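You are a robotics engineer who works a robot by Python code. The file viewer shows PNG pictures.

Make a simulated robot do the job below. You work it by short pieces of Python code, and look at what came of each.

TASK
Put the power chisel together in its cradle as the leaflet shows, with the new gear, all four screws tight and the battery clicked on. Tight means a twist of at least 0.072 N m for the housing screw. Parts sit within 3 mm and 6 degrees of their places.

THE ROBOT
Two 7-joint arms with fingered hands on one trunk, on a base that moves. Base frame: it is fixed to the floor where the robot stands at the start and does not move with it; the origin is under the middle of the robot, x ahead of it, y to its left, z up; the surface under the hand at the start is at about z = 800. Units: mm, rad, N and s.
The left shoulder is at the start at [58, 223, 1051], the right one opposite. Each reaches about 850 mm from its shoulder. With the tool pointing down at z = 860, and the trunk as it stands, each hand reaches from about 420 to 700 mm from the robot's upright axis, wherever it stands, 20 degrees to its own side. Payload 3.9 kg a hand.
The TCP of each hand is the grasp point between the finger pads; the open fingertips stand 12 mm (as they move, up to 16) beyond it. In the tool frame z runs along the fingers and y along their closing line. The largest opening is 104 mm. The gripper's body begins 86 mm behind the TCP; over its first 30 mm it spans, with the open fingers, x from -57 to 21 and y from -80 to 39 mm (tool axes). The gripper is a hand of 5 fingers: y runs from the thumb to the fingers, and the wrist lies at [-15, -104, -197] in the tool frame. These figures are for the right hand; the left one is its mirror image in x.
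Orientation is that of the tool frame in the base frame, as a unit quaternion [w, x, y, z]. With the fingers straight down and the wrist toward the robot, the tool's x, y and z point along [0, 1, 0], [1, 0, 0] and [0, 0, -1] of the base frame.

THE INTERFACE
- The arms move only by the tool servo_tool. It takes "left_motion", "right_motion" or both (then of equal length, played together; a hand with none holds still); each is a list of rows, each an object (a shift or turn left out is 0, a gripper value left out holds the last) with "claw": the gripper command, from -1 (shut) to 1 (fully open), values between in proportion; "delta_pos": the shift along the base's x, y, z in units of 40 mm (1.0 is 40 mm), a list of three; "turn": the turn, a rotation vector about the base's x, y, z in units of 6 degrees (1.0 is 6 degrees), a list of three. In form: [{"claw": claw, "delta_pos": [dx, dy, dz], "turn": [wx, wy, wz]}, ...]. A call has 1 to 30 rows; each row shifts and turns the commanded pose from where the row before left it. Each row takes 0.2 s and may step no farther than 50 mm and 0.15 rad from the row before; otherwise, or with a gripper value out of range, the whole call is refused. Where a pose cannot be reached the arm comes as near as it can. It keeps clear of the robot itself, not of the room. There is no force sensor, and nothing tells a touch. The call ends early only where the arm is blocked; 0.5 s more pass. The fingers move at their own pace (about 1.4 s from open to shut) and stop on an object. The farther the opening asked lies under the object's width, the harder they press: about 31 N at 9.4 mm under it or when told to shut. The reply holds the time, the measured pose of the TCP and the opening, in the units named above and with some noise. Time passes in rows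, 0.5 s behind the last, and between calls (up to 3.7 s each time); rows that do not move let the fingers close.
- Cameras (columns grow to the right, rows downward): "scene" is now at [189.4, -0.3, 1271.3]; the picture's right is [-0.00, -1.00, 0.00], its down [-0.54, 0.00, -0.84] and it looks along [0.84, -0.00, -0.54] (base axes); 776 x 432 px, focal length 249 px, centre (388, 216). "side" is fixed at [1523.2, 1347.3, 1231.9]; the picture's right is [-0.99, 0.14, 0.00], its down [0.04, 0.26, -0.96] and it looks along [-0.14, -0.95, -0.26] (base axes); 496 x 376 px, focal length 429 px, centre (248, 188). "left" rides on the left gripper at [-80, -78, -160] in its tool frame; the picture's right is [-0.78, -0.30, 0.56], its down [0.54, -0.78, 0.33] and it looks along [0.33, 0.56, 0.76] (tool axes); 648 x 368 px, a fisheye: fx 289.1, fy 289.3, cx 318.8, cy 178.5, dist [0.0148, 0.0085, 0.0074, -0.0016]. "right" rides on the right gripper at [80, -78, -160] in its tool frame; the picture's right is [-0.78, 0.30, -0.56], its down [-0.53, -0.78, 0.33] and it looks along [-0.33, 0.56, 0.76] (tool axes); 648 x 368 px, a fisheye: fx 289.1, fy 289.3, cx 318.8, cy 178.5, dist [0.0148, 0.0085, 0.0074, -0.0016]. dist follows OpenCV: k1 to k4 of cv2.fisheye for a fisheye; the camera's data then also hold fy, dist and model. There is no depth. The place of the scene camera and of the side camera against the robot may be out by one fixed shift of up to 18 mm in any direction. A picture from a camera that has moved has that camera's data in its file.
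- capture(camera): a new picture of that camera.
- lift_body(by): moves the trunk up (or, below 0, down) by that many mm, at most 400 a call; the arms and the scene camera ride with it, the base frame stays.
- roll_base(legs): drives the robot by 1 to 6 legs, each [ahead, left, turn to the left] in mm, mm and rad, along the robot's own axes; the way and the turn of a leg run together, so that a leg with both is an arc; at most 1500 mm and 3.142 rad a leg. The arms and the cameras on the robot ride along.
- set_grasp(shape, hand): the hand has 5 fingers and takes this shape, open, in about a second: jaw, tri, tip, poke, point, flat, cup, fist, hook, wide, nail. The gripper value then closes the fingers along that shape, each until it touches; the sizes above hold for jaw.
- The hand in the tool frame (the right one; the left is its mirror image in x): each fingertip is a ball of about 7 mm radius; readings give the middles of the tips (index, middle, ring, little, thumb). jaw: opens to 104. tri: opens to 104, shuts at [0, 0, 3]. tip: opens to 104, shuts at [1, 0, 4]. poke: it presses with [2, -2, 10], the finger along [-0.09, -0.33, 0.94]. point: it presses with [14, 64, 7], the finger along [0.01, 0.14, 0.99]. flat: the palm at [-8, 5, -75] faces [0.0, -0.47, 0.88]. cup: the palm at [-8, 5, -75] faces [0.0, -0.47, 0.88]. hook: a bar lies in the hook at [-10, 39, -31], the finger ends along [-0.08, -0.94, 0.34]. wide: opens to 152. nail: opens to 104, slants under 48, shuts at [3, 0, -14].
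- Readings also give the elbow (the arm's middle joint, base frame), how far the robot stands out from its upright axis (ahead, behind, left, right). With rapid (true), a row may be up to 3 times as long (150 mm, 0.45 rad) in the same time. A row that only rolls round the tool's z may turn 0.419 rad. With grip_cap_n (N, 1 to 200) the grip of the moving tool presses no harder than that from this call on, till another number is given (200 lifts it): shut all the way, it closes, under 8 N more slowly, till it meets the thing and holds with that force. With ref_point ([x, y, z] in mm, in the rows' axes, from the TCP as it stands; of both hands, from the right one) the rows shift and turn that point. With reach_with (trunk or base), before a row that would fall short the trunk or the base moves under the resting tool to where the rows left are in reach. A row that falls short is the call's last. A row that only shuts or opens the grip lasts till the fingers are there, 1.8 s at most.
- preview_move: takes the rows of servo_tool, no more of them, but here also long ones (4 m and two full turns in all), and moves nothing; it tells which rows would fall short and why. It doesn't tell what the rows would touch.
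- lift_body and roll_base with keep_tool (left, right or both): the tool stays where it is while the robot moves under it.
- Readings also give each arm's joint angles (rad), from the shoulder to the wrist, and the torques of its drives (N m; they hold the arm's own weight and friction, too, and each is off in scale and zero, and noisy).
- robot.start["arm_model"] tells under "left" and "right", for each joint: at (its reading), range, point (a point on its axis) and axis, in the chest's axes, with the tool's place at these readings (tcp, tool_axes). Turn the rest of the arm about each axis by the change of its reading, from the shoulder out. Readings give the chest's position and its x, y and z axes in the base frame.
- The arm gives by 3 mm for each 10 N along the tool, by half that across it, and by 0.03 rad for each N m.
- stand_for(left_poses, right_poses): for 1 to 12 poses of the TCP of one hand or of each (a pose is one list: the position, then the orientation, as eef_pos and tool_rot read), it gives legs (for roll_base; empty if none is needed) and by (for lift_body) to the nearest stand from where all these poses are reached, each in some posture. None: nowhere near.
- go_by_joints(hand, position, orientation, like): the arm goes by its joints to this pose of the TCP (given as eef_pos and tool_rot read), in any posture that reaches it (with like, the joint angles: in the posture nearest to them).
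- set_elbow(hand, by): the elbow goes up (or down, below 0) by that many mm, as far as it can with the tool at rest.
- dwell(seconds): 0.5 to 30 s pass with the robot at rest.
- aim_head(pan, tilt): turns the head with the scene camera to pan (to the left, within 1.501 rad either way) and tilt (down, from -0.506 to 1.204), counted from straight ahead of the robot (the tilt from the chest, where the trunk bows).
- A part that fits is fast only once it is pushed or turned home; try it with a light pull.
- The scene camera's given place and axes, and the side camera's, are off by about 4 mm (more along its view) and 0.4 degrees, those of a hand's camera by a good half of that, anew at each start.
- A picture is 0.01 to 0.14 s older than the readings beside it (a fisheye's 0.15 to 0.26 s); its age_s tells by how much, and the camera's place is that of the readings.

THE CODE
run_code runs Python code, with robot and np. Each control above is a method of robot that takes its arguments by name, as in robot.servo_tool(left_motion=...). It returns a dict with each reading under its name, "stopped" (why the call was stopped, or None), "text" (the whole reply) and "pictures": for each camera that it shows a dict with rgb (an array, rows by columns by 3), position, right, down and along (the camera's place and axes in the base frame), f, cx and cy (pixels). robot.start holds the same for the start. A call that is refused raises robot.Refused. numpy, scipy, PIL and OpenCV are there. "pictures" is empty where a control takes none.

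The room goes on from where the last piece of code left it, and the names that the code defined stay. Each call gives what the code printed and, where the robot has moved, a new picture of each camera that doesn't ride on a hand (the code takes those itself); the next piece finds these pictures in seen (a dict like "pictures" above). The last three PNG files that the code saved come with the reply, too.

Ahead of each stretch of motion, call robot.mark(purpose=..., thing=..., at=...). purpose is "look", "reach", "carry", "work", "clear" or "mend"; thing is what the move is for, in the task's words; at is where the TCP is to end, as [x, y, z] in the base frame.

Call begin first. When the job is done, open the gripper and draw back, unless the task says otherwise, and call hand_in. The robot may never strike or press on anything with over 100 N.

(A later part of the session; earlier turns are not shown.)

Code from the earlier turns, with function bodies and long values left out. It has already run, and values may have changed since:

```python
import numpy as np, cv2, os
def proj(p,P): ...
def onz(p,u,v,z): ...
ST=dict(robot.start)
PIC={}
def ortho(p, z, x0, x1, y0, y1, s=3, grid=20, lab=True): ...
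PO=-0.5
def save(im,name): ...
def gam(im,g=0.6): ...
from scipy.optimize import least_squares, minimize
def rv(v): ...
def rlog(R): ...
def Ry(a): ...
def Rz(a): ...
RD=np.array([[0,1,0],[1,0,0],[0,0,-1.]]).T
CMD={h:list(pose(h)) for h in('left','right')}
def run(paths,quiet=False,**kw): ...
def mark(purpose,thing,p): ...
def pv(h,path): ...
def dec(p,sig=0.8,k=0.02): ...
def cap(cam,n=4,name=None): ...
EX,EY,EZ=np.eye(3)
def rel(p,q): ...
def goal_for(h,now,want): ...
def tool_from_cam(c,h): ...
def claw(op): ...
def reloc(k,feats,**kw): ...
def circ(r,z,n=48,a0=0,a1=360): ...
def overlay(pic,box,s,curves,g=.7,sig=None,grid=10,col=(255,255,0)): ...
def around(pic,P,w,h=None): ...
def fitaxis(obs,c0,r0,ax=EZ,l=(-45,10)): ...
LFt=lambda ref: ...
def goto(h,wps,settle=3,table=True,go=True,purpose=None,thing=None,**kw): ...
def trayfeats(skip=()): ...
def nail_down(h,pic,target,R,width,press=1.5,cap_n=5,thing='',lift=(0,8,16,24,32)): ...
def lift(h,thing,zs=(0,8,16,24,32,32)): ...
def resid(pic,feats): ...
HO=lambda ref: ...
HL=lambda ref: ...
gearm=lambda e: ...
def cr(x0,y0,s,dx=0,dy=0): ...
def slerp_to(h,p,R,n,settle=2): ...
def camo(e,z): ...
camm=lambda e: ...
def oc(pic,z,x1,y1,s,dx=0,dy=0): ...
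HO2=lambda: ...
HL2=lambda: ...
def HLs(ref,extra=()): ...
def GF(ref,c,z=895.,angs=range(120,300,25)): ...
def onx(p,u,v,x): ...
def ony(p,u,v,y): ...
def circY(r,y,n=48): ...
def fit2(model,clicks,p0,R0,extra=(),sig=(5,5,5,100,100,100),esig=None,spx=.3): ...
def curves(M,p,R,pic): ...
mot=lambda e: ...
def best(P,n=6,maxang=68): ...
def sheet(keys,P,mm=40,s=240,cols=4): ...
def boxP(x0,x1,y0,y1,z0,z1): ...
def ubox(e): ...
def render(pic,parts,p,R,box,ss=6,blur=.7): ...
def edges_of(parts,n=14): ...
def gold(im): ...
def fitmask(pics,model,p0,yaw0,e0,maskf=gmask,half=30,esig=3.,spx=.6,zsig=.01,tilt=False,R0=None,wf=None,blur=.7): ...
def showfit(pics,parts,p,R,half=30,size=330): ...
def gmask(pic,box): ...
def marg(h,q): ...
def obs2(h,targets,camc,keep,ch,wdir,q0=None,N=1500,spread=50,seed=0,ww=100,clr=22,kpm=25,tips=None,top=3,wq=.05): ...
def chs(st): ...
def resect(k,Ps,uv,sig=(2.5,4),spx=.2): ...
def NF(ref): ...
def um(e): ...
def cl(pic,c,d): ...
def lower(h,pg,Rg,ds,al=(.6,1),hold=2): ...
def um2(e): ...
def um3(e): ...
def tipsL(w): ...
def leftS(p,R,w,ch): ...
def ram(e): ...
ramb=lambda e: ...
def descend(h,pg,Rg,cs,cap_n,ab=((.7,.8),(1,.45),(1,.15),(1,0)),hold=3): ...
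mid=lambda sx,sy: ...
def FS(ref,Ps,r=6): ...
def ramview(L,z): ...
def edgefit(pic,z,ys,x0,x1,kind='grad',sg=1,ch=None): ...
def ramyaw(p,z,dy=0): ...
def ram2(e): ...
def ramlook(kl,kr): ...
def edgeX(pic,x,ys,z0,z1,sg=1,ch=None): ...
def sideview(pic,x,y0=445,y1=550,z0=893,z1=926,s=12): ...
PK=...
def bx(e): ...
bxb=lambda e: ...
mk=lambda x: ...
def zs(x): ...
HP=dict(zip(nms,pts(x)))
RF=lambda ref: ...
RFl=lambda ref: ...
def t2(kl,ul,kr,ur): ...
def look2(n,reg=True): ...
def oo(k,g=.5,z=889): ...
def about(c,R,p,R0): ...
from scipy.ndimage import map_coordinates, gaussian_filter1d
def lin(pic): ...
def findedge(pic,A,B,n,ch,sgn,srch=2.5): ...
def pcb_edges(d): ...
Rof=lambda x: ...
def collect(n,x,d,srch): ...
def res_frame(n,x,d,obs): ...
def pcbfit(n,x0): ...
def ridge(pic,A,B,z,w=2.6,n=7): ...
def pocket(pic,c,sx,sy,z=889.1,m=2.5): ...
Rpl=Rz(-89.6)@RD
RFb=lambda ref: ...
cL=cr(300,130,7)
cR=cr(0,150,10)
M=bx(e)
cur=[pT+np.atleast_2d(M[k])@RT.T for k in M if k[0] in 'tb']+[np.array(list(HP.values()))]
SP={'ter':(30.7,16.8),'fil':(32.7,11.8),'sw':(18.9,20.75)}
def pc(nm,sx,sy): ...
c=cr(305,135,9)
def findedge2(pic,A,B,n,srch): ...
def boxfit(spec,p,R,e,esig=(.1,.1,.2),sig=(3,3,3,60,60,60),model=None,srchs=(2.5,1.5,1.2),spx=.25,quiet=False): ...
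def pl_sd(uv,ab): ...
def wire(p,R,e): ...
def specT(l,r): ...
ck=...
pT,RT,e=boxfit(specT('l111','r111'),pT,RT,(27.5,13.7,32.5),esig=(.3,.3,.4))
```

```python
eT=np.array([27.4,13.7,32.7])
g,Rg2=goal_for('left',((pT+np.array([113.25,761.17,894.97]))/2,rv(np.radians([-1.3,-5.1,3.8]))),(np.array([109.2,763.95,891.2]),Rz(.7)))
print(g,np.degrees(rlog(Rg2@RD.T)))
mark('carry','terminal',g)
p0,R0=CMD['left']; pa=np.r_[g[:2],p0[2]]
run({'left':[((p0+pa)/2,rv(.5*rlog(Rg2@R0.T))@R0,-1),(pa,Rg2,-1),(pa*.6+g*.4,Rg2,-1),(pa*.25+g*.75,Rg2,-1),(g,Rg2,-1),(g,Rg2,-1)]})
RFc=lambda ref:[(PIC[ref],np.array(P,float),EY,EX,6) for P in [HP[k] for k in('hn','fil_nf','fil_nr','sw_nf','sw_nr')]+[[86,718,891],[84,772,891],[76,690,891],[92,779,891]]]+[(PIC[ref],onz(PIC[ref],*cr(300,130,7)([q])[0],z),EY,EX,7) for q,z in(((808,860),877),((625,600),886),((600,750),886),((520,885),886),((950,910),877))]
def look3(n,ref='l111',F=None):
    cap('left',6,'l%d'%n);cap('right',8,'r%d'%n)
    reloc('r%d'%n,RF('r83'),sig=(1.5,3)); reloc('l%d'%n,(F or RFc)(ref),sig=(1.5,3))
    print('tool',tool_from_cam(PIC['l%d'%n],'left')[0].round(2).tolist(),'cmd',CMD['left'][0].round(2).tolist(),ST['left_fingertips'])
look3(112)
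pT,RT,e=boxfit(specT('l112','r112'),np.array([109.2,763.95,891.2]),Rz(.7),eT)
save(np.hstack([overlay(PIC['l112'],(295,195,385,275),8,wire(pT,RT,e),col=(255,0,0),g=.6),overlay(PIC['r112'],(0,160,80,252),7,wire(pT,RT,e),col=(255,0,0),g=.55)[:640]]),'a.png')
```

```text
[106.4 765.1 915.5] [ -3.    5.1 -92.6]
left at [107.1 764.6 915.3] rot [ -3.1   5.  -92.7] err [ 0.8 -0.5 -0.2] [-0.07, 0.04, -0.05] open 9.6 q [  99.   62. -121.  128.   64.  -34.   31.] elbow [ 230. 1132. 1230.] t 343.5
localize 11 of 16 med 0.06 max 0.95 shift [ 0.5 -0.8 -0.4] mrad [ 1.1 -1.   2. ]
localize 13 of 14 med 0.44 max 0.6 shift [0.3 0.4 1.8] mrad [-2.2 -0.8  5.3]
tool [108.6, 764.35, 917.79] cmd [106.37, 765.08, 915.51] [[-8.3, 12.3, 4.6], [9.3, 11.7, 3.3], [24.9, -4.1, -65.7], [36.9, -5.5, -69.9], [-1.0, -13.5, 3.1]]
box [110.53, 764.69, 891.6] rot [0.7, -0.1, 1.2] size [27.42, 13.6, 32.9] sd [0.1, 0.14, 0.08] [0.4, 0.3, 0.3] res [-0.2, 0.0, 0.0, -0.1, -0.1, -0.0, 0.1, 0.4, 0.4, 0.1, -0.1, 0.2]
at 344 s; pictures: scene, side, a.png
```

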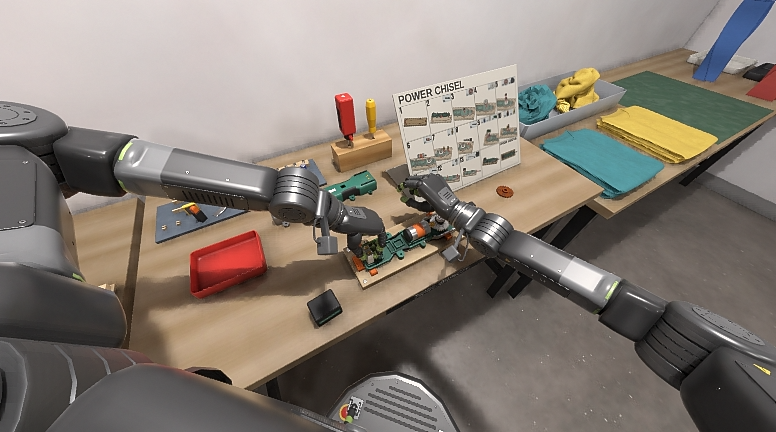

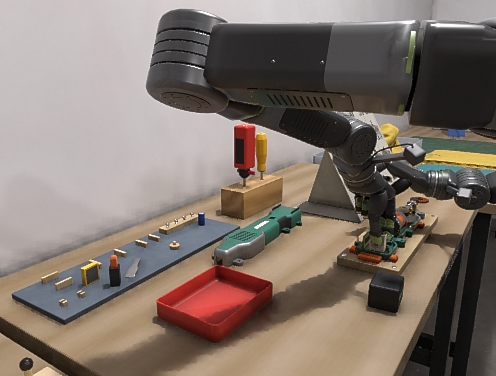

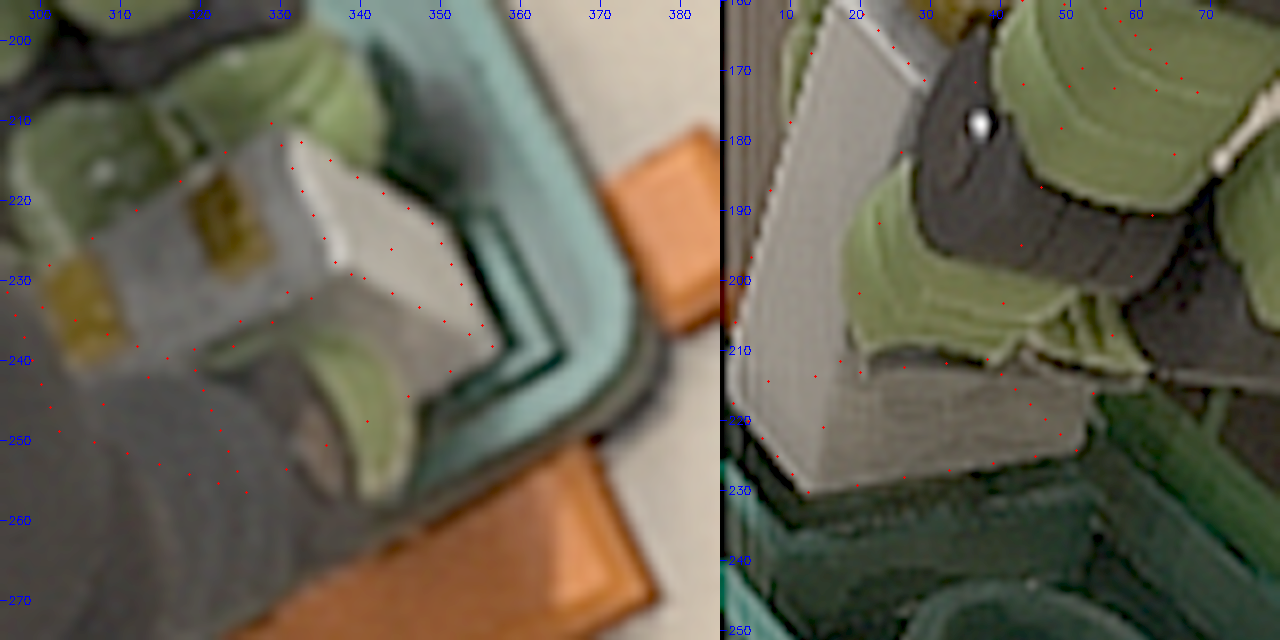

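```python
print(ridge(PIC['l112'],(93.8,759),(93.7,769),889.1,w=2).round(2).tolist())
print(ridge(PIC['l112'],(96.5,772.2),(100,772.25),889.1,w=2,n=4).round(2).tolist())
print(ridge(PIC['r112'],(98,755.4),(121,755.7),889.1,w=2).round(2).tolist())
def oT(k,g=.5): return gam(ortho(dec(PIC[k],.8 if k[0]=='r' else 1.),889.1,88,130,750,778,s=16,grid=5),g)
save(np.hstack([oT('r108'),oT('r112'),oT('l112')]),'a.png')
```

```text
[[93.43, 759.0, 1.55], [93.46, 760.66, 1.65], [93.47, 762.33, 1.7], [93.5, 764.0, 1.7], [93.51, 765.66, 1.75], [93.44, 767.33, 1.75], [93.43, 769.0, 1.75]]
[[96.49, 772.95, 1.6], [97.65, 773.04, 1.35], [98.84, 772.08, -1.2], [100.0, 772.18, -1.35]]
[[98.0, 755.08, 2.75], [101.84, 755.25, -1.1], [105.67, 755.25, 2.9], [109.5, 755.4, 3.2], [113.33, 755.85, 1.1], [117.17, 755.75, 1.8], [121.0, 756.05, 1.8]]
at 344 s; pictures: a.png
```

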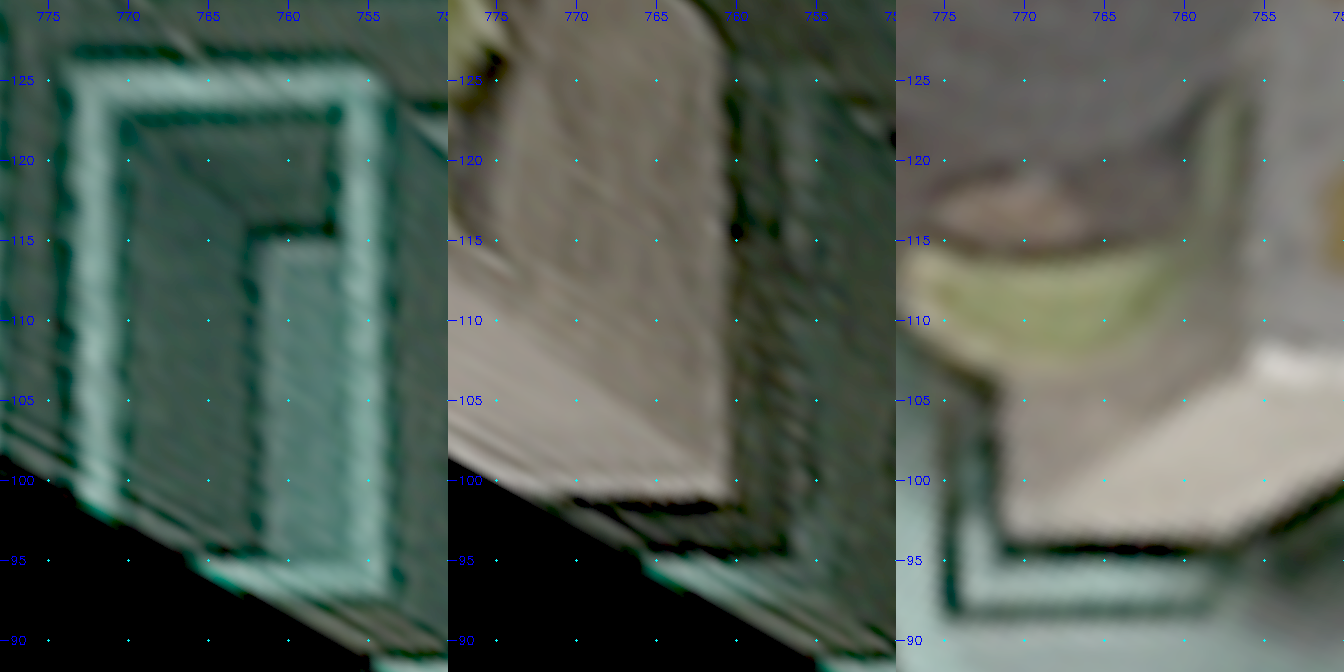

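```python
PIC['l112']['position']=PIC['l112']['position']+[.3,-.75,0]
pT,RT,e=boxfit(specT('l112','r112'),pT,RT,eT)
def edge_on(pic,A,B,z,w=1.8,n=6):
    A=np.array(A,float);B=np.array(B,float); uv=findedge2(pic,np.r_[A,z],np.r_[B,z],n,w); return np.array([onz(pic,*u,z)[:2] for u in uv]).round(2)
print('l near',edge_on(PIC['l112'],(96.9,759),(96.9,768),889.1)[:,0],'l rear',edge_on(PIC['l112'],(99,770.8),(104,770.8),889.1,1.2)[:,1])
print('r near',edge_on(PIC['r112'],(99.3,762),(99.3,770),889.1)[:,0],'r front',edge_on(PIC['r112'],(102,760.4),(123,760.6),889.1)[:,1])
print(PIC['l112']['position'],PIC['r112']['position'])
```

```text
box [110.36, 764.48, 891.82] rot [1.2, 0.1, 1.1] size [27.39, 13.61, 32.96] sd [0.09, 0.12, 0.08] [0.4, 0.3, 0.3] res [0.0, -0.1, 0.0, 0.0, -0.0, 0.2, -0.1, -0.1, -0.2, 0.2, 0.4, -0.1]
l near [97.6 97.5 97.5 97.5 97.5 97.4] l rear [769.9 769.9 769.9 769.9 770.  770. ]
r near [99.3 99.2 99.3 99.4 99.4 99.5] r front [760.7 760.8 761.  760.9 761.1 761.4]
[  46.5  841.6 1083.6] [  3.8 640.  982.9]
at 344 s; pictures: none, as the robot has not moved
```

```python
p0,R0=CMD['left']; dl=np.array([-1.35,-.55,0])
run({'left':[(p0+dl+[0,0,z],R0,-1) for z in(-.3,-1,-2,-3.2,-4.5,-5.5)]})
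look3(113,'l112')
pT,RT,e=boxfit(specT('l113','r113'),np.array([109.2,763.95,887.5]),Rz(1),eT)
save(np.hstack([overlay(PIC['l113'],(295,195,385,275),8,[],col=(255,0,0),g=.6),overlay(PIC['r113'],(0,160,80,252),7,[],col=(255,0,0),g=.55)[:640]]),'a.png')
```

```text
left at [106.3 766.  913.2] rot [ -3.3   4.7 -92.6] err [1.3 1.5 3.2] [-0.39, -0.08, 0.0] open 10.7 q [  98.   62. -121.  128.   63.  -34.   31.] elbow [ 234. 1133. 1225.] t 345.0
localize 10 of 16 med 0.09 max 0.16 shift [ 0.5 -0.7 -0.6] mrad [ 0.3 -2.3  2. ]
localize 13 of 14 med 0.1 max 0.78 shift [ 0.1 -0.7  2. ] mrad [-1.1 -0.1  3.8]
tool [107.58, 763.08, 914.91] cmd [105.02, 764.53, 910.01] [[-8.5, 11.0, 3.7], [9.3, 11.7, 3.3], [24.9, -4.1, -65.7], [36.9, -5.5, -69.9], [0.4, -12.9, 3.2]]
box [108.34, 763.94, 889.39] rot [0.8, 2.6, 0.7] size [27.41, 13.74, 32.66] sd [0.09, 0.14, 0.09] [0.4, 0.3, 0.3] res [0.1, 0.2, 0.2, -0.0, -0.3, 0.1, -0.1, 0.1, -0.7, 0.1, -0.1, -0.1]
at 345 s; pictures: scene, side, a.png
```

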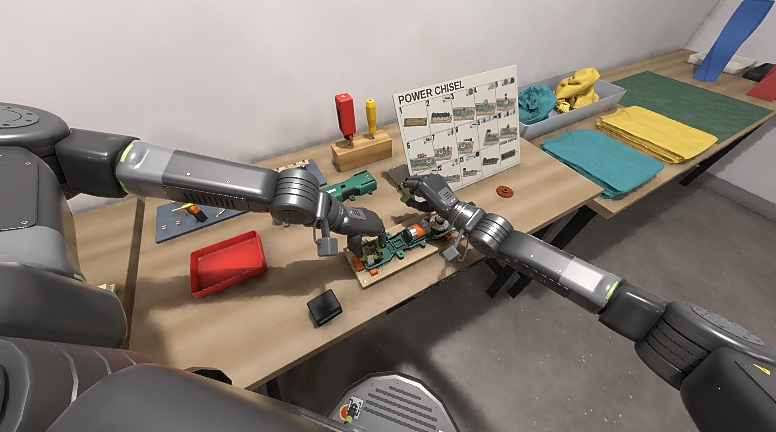

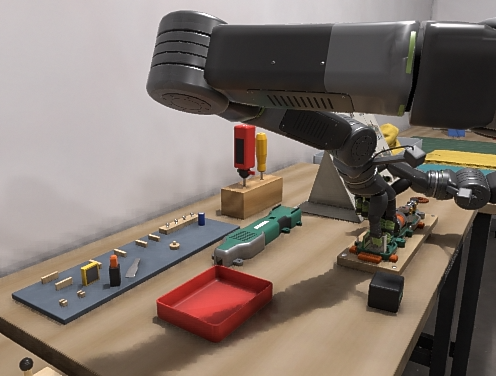

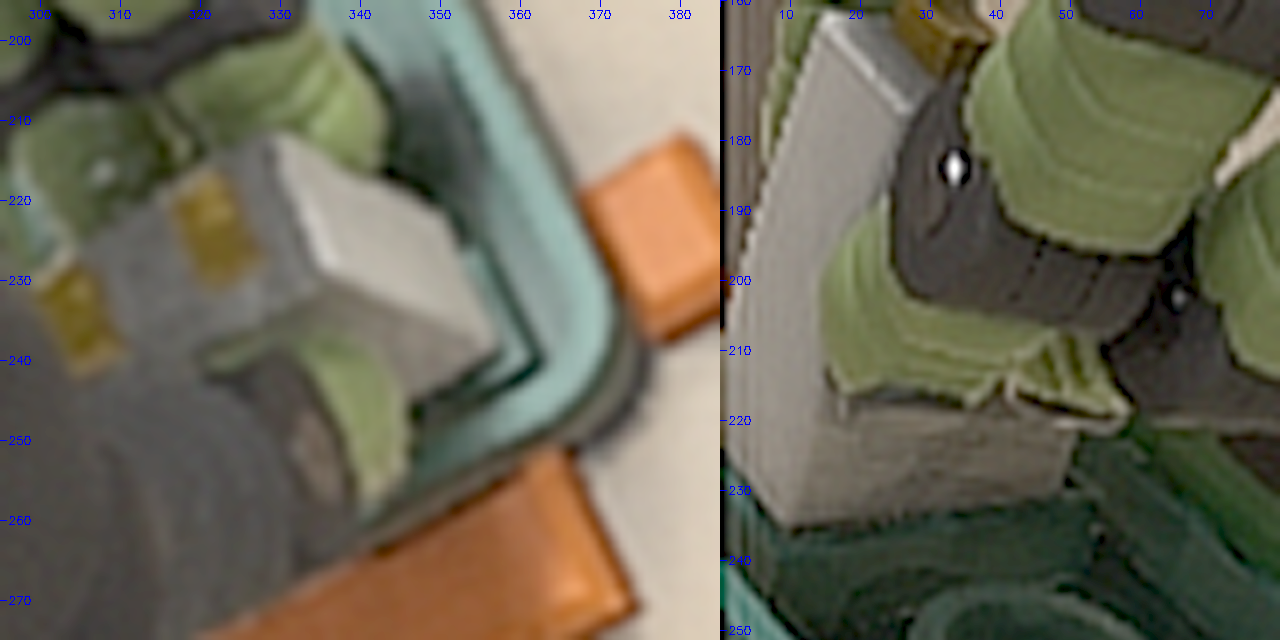

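```python
save(np.hstack([oT('l112'),oT('l113'),oT('r113',.45)]),'a.png')
save(np.hstack([overlay(PIC[k],(320,205,370,255),13,[],g=.7,sig=.7) for k in('l112','l113')]),'b.png')
print(ridge(PIC['l113'],(93.8,759),(93.7,769),889.1,w=2).round(2).tolist())
print(ridge(PIC['l113'],(95.5,772.2),(98,772.25),889.1,w=2,n=4).round(2).tolist())
print('r near',edge_on(PIC['r113'],(95.8,759),(95.8,764),889.1)[:,0],'r front',edge_on(PIC['r113'],(99,757.4),(121,757),889.1)[:,1])
```

```text
[[93.82, 759.0, -1.45], [95.16, 760.68, 1.25], [95.14, 762.35, 1.25], [95.12, 764.01, 1.25], [95.11, 765.68, 1.25], [95.09, 767.35, 1.25], [94.42, 769.01, 2.55]]
[[95.5, 772.25, 1.4], [96.33, 772.37, 1.3], [97.16, 772.41, 1.15], [98.0, 772.45, 1.1]]
r near [95.2 95.2 95.2 95.2 95.4 95.5] r front [757.9 757.9 757.3 756.7 759.  756.7]
at 345 s; pictures: a.png, b.png
```

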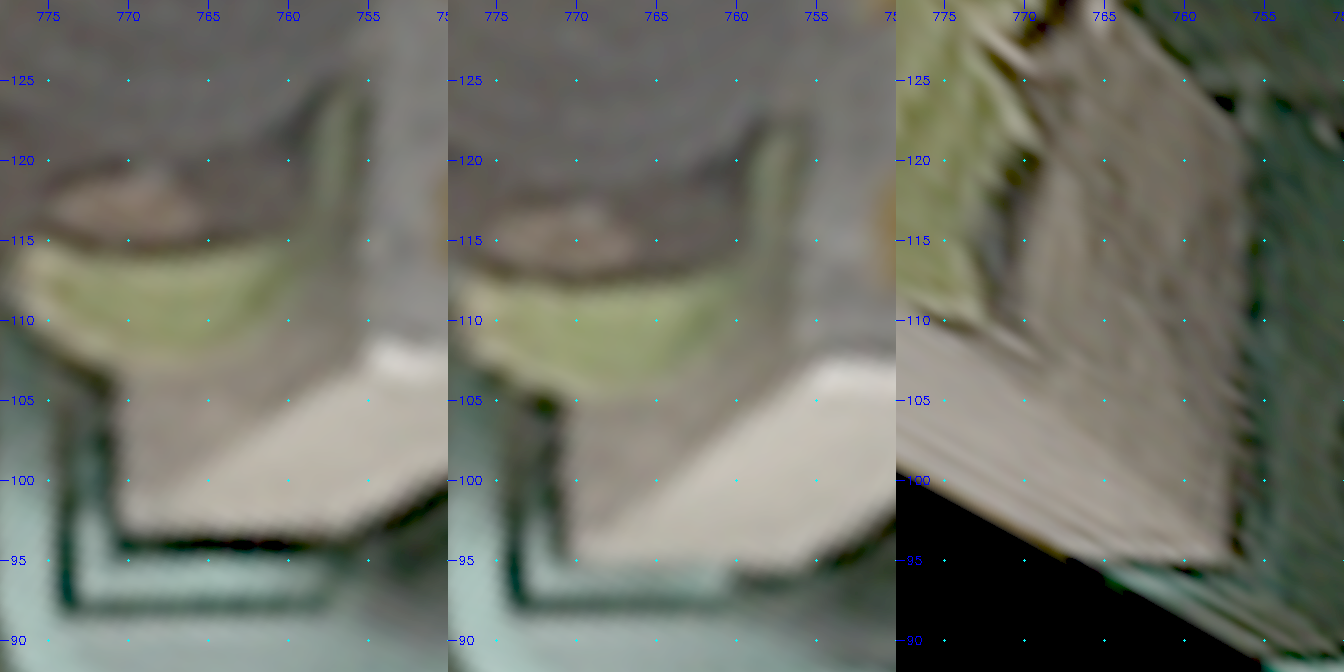

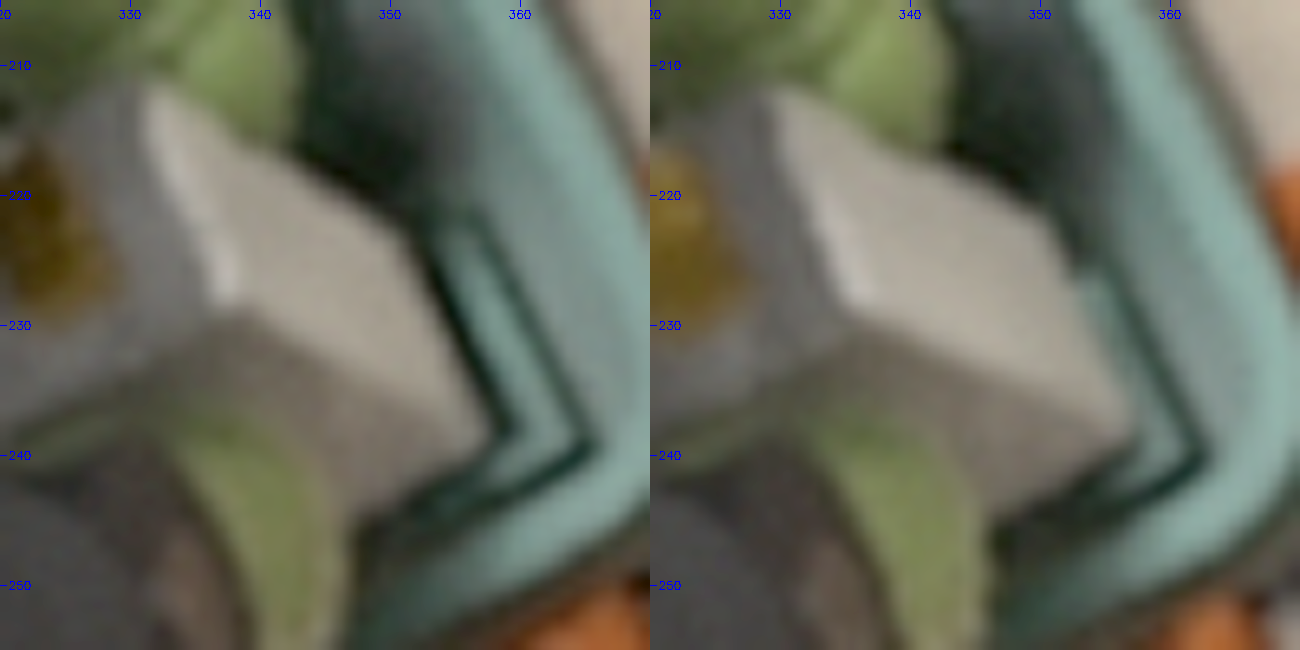

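```python
p0,R0=CMD['left']; R1=Ry(-2)@R0
run({'left':[(p0+[x,0,z],rv(a*rlog(R1@R0.T))@R0,-1) for x,z,a in((.8,.8,0),(1.5,1.5,.3),(2.,1.8,.6),(2.3,1.8,1),(2.3,1.8,1))]})
look3(114,'l112')
pT,RT,e=boxfit(specT('l114','r114'),np.array([109.2,763.95,888.5]),Rz(1),eT)
save(np.hstack([oT('l113'),oT('l114'),oT('r114',.45)]),'a.png')
```

```text
left at [106.7 765.3 914.2] rot [ -1.6   3.3 -92.8] err [-0.6  0.8  2.4] [-0.32, -0.0, -0.14] open 10.6 q [  99.   62. -122.  129.   59.  -35.   34.] elbow [ 235. 1127. 1230.] t 346.0
localize 11 of 16 med 0.08 max 0.9 shift [-0.1 -1.  -0.5] mrad [ 0.6 -0.7  4. ]
localize 14 of 14 med 0.18 max 1.61 shift [ 1.6 -0.8  2.5] mrad [-3.1 -1.4  1.4]
tool [108.21, 763.25, 914.8] cmd [107.32, 764.53, 911.81] [[-8.5, 11.0, 3.7], [9.3, 11.7, 3.3], [24.9, -4.1, -65.7], [36.9, -5.5, -69.9], [0.4, -12.9, 3.2]]
box [110.07, 764.69, 888.85] rot [1.6, -0.5, -0.3] size [27.39, 13.77, 33.37] sd [0.12, 0.17, 0.11] [0.5, 0.4, 0.4] res [0.1, -0.3, 0.4, 0.1, 0.0, -0.1, 0.1, -0.5, -1.2, -0.2, -0.3, -0.5]
at 346 s; pictures: scene, side, a.png
```

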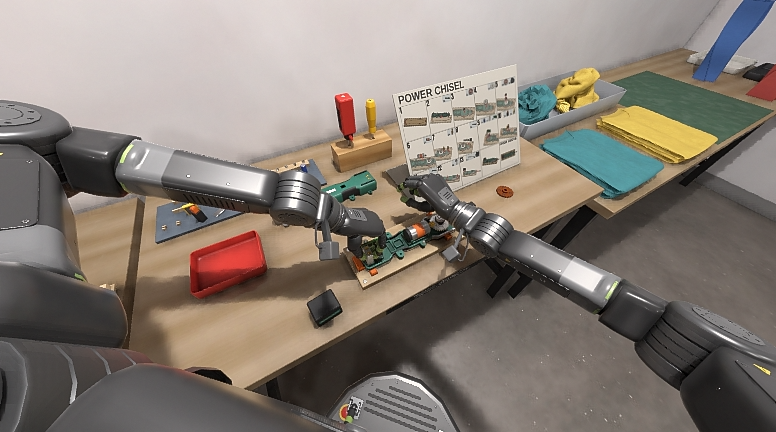

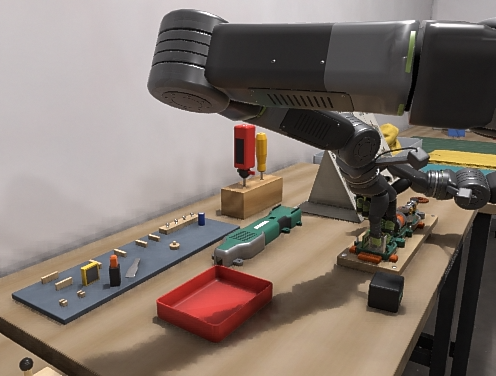

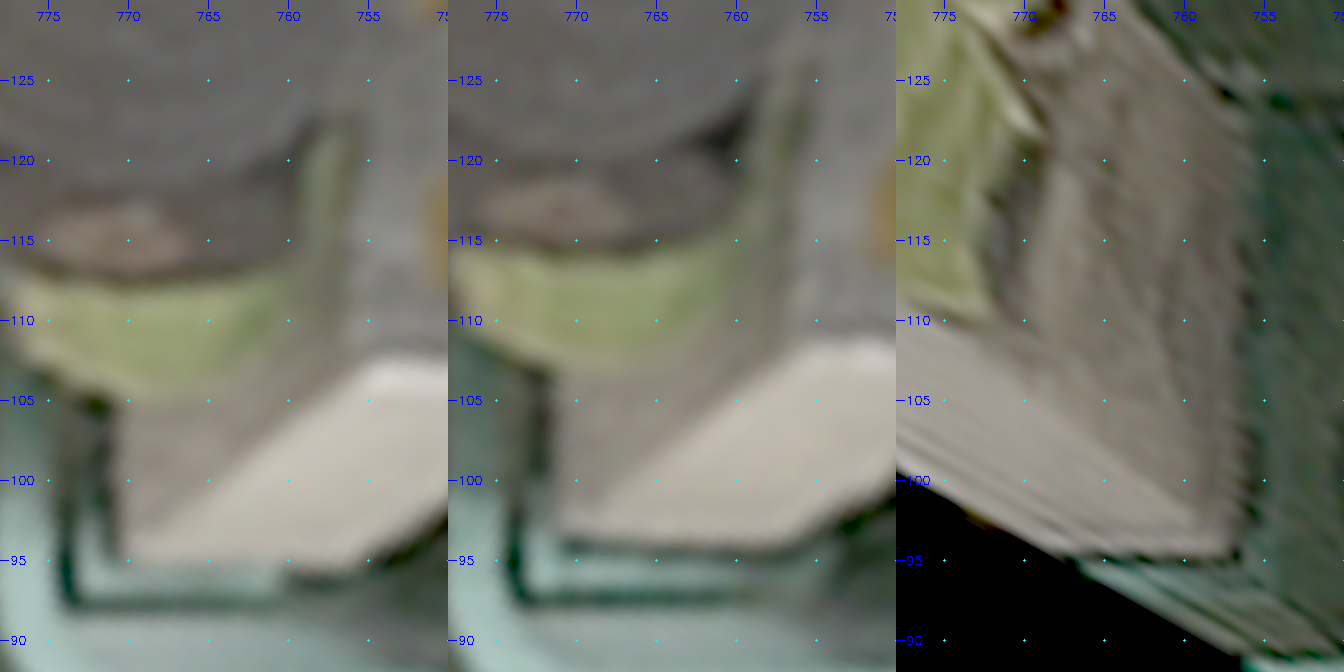

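```python
p0,R0=CMD['left']
run({'left':[(p0+[x,0,z],R0,-1) for x,z in((-.3,-1),(-.6,-2.2),(-.8,-3.2),(-.8,-3.2))]})
look3(115,'l112')
save(np.hstack([oT('l114'),oT('l115'),oT('r115',.45)]),'a.png')
```

```text
left at [105.8 765.4 909.6] rot [ -1.6   3.3 -92.7] err [-0.8  0.9  1. ] [-0.31, -0.0, -0.03] open 10.6 q [  98.   62. -122.  129.   58.  -35.   35.] elbow [ 232. 1129. 1225.] t 347.1
localize 10 of 16 med 0.07 max 0.31 shift [ 0.  -1.  -0.5] mrad [ 0.3 -1.1  4.8]
localize 13 of 14 med 0.39 max 0.84 shift [0.5 0.6 1.3] mrad [-2.2 -1.2  0.5]
tool [108.04, 763.17, 911.42] cmd [106.52, 764.53, 908.61] [[-8.5, 11.0, 3.7], [9.3, 11.7, 3.3], [24.9, -4.1, -65.7], [36.9, -5.5, -69.9], [0.4, -12.9, 3.2]]
at 347 s; pictures: scene, side, a.png
```

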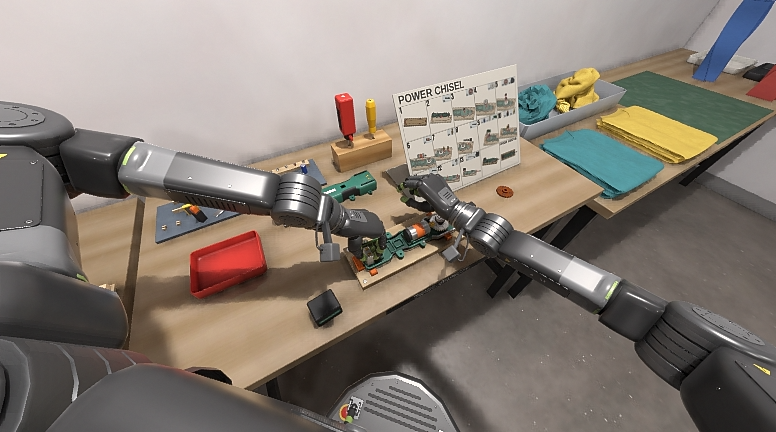

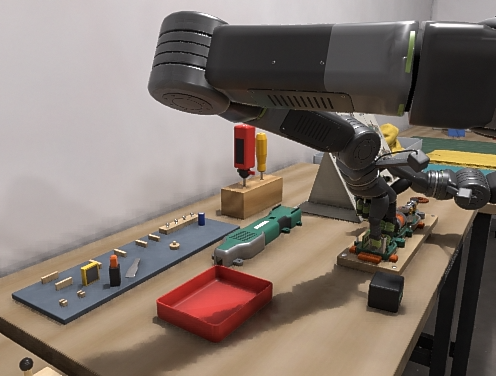

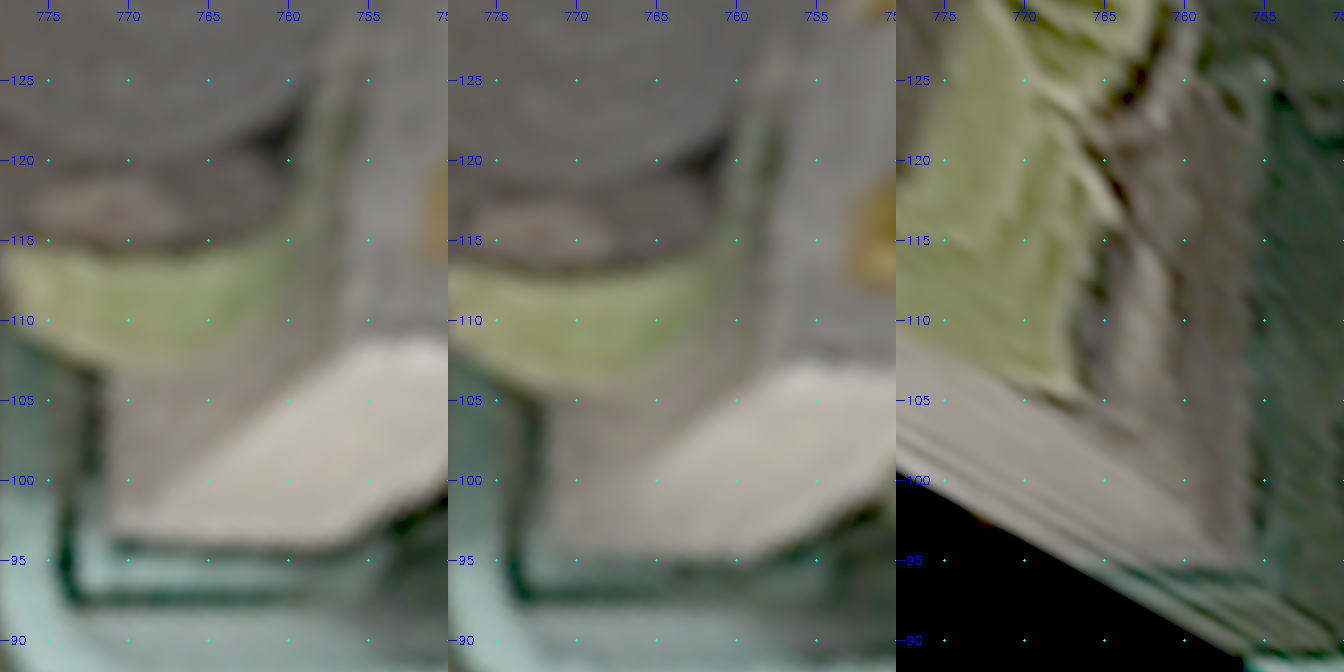

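```python
p0,R0=CMD['left']
mark('work','terminal',p0-[0,0,6.5])
run({'left':[(p0+[0,0,z],R0,-1) for z in(-2,-4,-5.5,-6.5,-6.5)]})
look3(116,'l112')
save(np.hstack([overlay(PIC['l116'],(295,195,385,275),8,[],col=(255,0,0),g=.6),overlay(PIC['r116'],(0,160,80,252),7,wire(np.array([109.2,763.95,881]),Rz(.7),eT),col=(255,0,0),g=.55)[:640]]),'a.png')
ks=best(np.array([509.7,802,890.])); print(ks)
save(sheet(ks[:4],[509.7,802,885.],mm=25,s=300),'b.png')
```

```text
left at [107.4 765.4 905.9] rot [ -1.7   3.1 -92.6] err [0.9 0.8 3.8] [-0.42, -0.04, 0.08] open 10.8 q [  97.   62. -122.  128.   57.  -34.   35.] elbow [ 235. 1125. 1225.] t 348.2
localize 10 of 16 med 0.08 max 0.35 shift [ 0.3 -1.5 -0.6] mrad [-0.1 -2.9  4.1]
localize 13 of 14 med 0.24 max 0.76 shift [ 1.1 -0.2  1.2] mrad [-0.9 -0.7 -2.6]
tool [108.6, 762.68, 906.52] cmd [106.52, 764.53, 902.11] [[-8.5, 11.0, 3.7], [9.3, 11.7, 3.3], [24.9, -4.1, -65.7], [36.9, -5.5, -69.9], [0.4, -12.9, 3.2]]
[(np.float64(0.47), 'l11'), (np.float64(0.47), 'l12'), (np.float64(0.52), 'l10'), (np.float64(0.57), 'l13'), (np.float64(0.58), 'l33'), (np.float64(0.6), 'l27')]
at 348 s; pictures: scene, side, a.png, b.png
```

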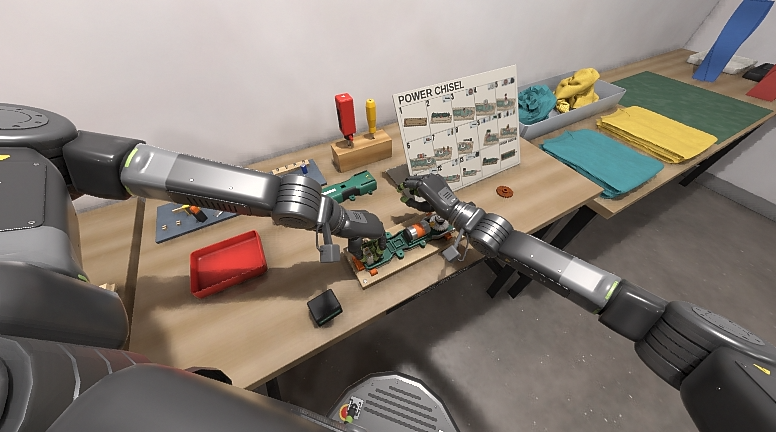

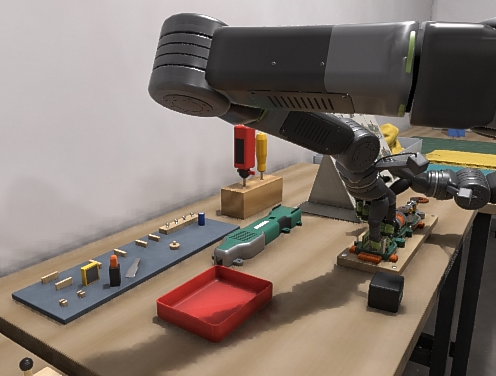

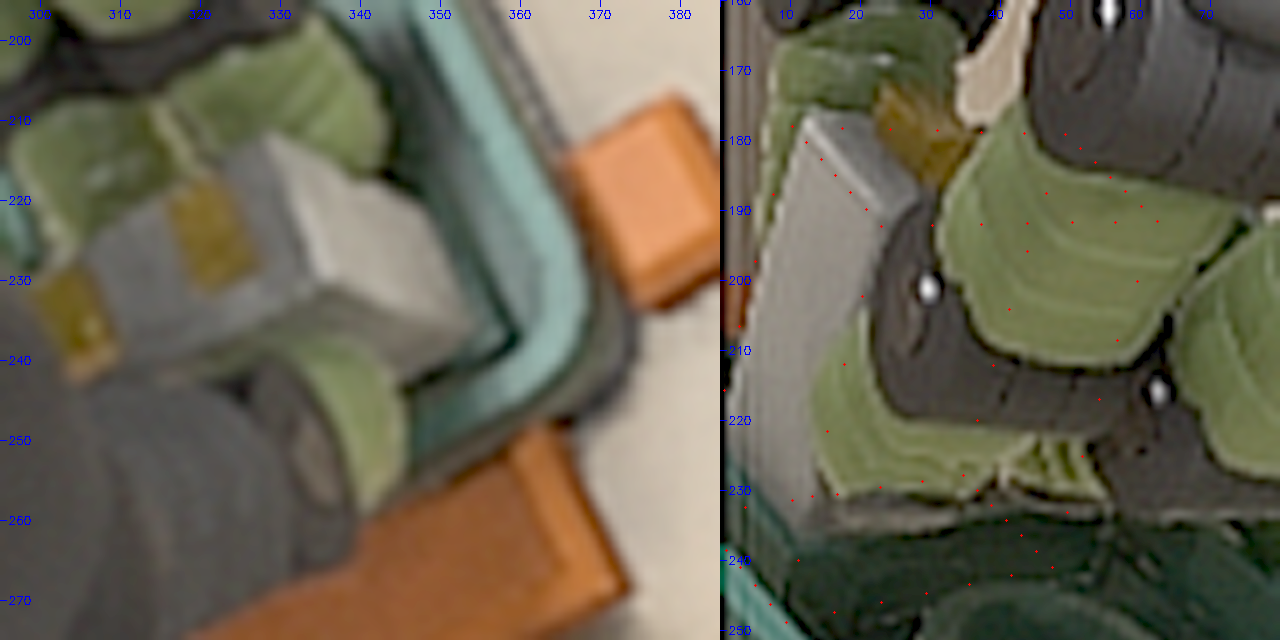

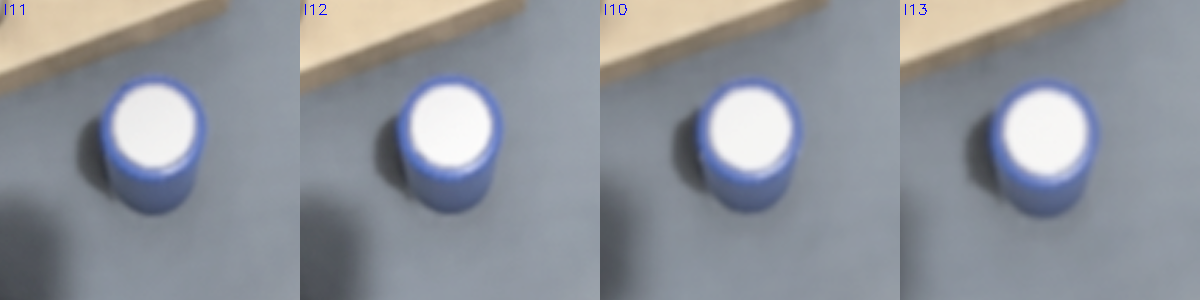

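```python
def circfit(pic,c,r,z,angs,srch=2.):
    im=lin(pic); pts=[]
    for a in np.radians(angs):
        n=np.array([np.cos(a),np.sin(a),0]); t=np.array([-n[1],n[0],0]); P=np.r_[c[:2],z]+r*n
        uv=findedge2(pic,P-.4*t,P+.4*t,2,srch).mean(0); pts.append(onz(pic,*uv,z)[:2])
    pts=np.array(pts); o=least_squares(lambda x:np.linalg.norm(pts-x[:2],axis=1)-x[2],[c[0],c[1],r],loss='soft_l1',f_scale=.2); return o.x.round(2),round(float(o.fun.std()),2)
def ringfit(pic,c,r,z,angs):
    pts=[]
    for a in np.radians(angs):
        n=np.array([np.cos(a),np.sin(a)]); t=np.array([-n[1],n[0]]); P=np.array(c[:2])+r*n; o=ridge(pic,P-.2*t,P+.2*t,z,w=2.2,n=2); pts.append(o.mean(0))
    pts=np.array(pts); o=least_squares(lambda x:np.linalg.norm(pts[:,:2]-x[:2],axis=1)-x[2],[c[0],c[1],r],loss='soft_l1',f_scale=.2); return o.x.round(2),round(float(o.fun.std()),2),np.median(pts[:,2])
for k in('r83','r108','l87','l107','l100'): print(k,ringfit(PIC[k],(105.1,736.9),9.2,889.1,range(0,360,15)))
ims=[]
for k in('l11','l27','l33'):
    b=around(PIC[k],[509.7,802,886],35); print(k,b,PIC[k]['position']); ims.append(overlay(PIC[k],b,6,[circ(np.array([509.7,802,z]),7.7) if False else np.array([[509.7+7.7*np.cos(a),802+7.7*np.sin(a),z] for a in np.linspace(0,6.28,16)]) for z in(869.2,897.7)],g=1.,col=(255,0,0))[:400])
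save(np.hstack(ims),'a.png')
```

```text
r83 (array([105.5, 737. ,   9.3]), 0.05, np.float64(1.974999999999993))
r108 (array([105.6, 737. ,   9.3]), 0.05, np.float64(1.974999999999993))
l87 (array([105.4, 737.4,   9.3]), 0.1, np.float64(2.0999999999999925))
l107 (array([105.6, 737.5,   9.3]), 0.06, np.float64(2.024999999999993))
l100 (array([105.7, 737.5,   9.3]), 0.06, np.float64(1.999999999999993))
l11 (464, 170, 534, 240) [ 474.9  812.2 1019.8]
l27 (344, 131, 414, 201) [ 423.6  761.7 1036.4]
l33 (478, 42, 548, 112) [ 439.9  881.5 1020.1]
at 348 s; pictures: a.png
```

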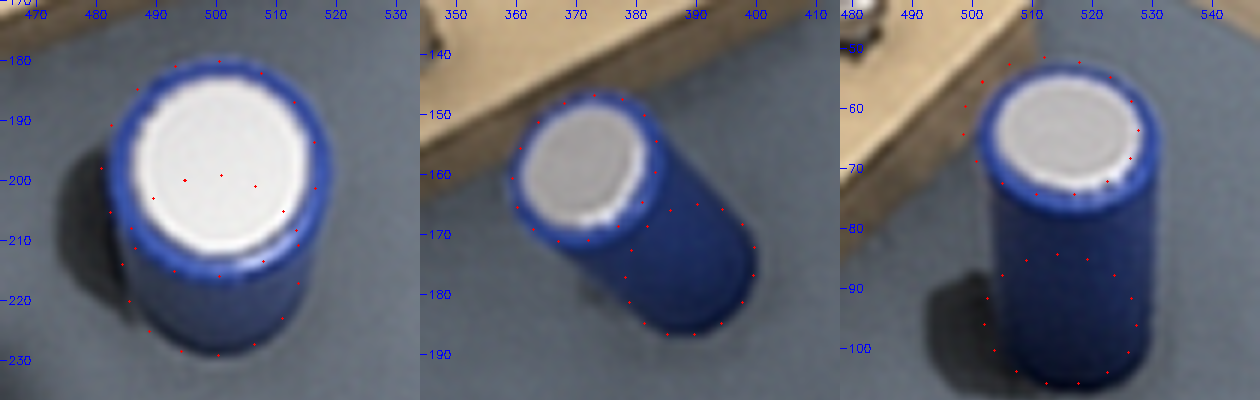

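```python
PK['cap']=np.array([105.55,737.2,881.])
p0,R0=CMD['left']
Rg=Rz(-60)@RD; pinch=np.array([509.5,801.7,890.3]); CAPO=np.array([.3,.6,3.5]); pg=pinch-Rg@CAPO
mark('clear','terminal',p0+[0,0,35])
run({'left':[(p0+[0,0,2],R0,claw(20)),(p0+[0,0,3],R0,claw(22))]},grip_cap_n=40,quiet=True)
print(ST['left_fingertips'])
wps=[(p0+[0,0,34],R0,claw(22)),(p0+[50,5,58],Rz(-85)@RD,claw(24)),(pg+[-45,-3,52],Rg,claw(26)),(pg+[0,0,22],Rg,claw(26))]
path=goto('left',wps,settle=4,go=False); r=pv('left',path)
```

```text
[[-8.2, 15.1, 4.1], [9.1, 14.4, 4.2], [24.9, -4.1, -65.7], [36.9, -5.5, -69.9], [0.2, -17.7, 3.4]]
left 19 rows; ik err 0.0 q [  88.   53. -109.   51.  120.  -38.  -29.] {'cradle': (11.0, 4, 0), 'lid': (36.0, 0, 10), 'table': (43.0, 4, 0)}
every row is in reach
at 349 s; pictures: scene, side
```

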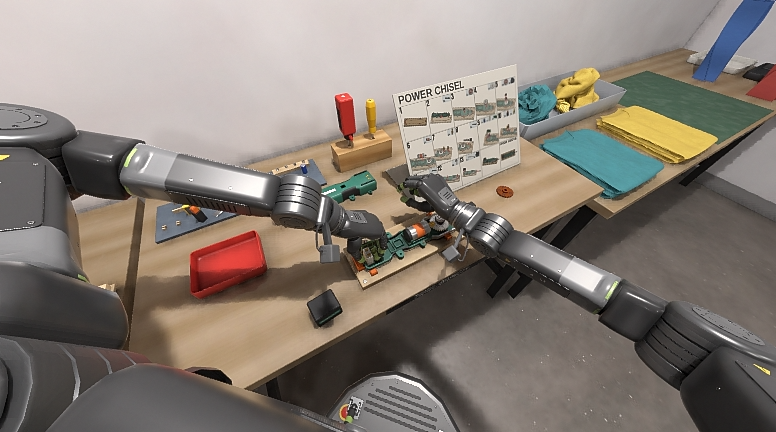

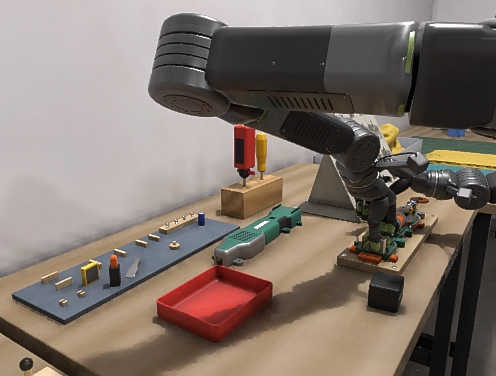

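```python
mark('reach','capacitor',path[-1][0]); run({'left':path})
cap('left',6,'l117');cap('right',8,'r117'); reloc('r117',RF('r83'),sig=(1.5,3))
cyl=lambda c,r,zs,n=16:[np.array([[c[0]+r*np.cos(a),c[1]+r*np.sin(a),z] for a in np.linspace(0,6.28,n)]) for z in zs]
save(overlay(PIC['l117'],(280,170,420,300),7,cyl((509.5,801.7),7.85,(869.2,897.3)),g=.8,col=(255,0,0)),'a.png')
save(overlay(PIC['r117'],(0,160,130,290),7,wire(np.array([109.2,763.95,881]),Rz(.7),eT),col=(255,0,0)),'b.png'); print(ST['left_fingertips'],tool_from_cam(PIC['l117'],'left')[0])
```

```text
left at [510.5 802.2 917.2] rot [  0.1   0.2 -59.7] err [1.6 0.1 1.4] [0.19, 0.13, 0.28] open 25.7 q [  87.   54. -106.   52.  117.  -39.  -27.] elbow [ 241. 1081. 1200.] t 353.1
localize 13 of 16 med 0.09 max 0.3 shift [-0.5 -0.9 -1.2] mrad [-1.6 -0.3  3.2]
[[-9.3, 20.1, 4.3], [9.0, 20.2, 3.9], [25.3, -7.6, -55.7], [36.7, -8.2, -61.2], [0.1, -21.1, 2.4]] [510.4 802.  917.1]
at 353 s; pictures: scene, side, a.png, b.png
```

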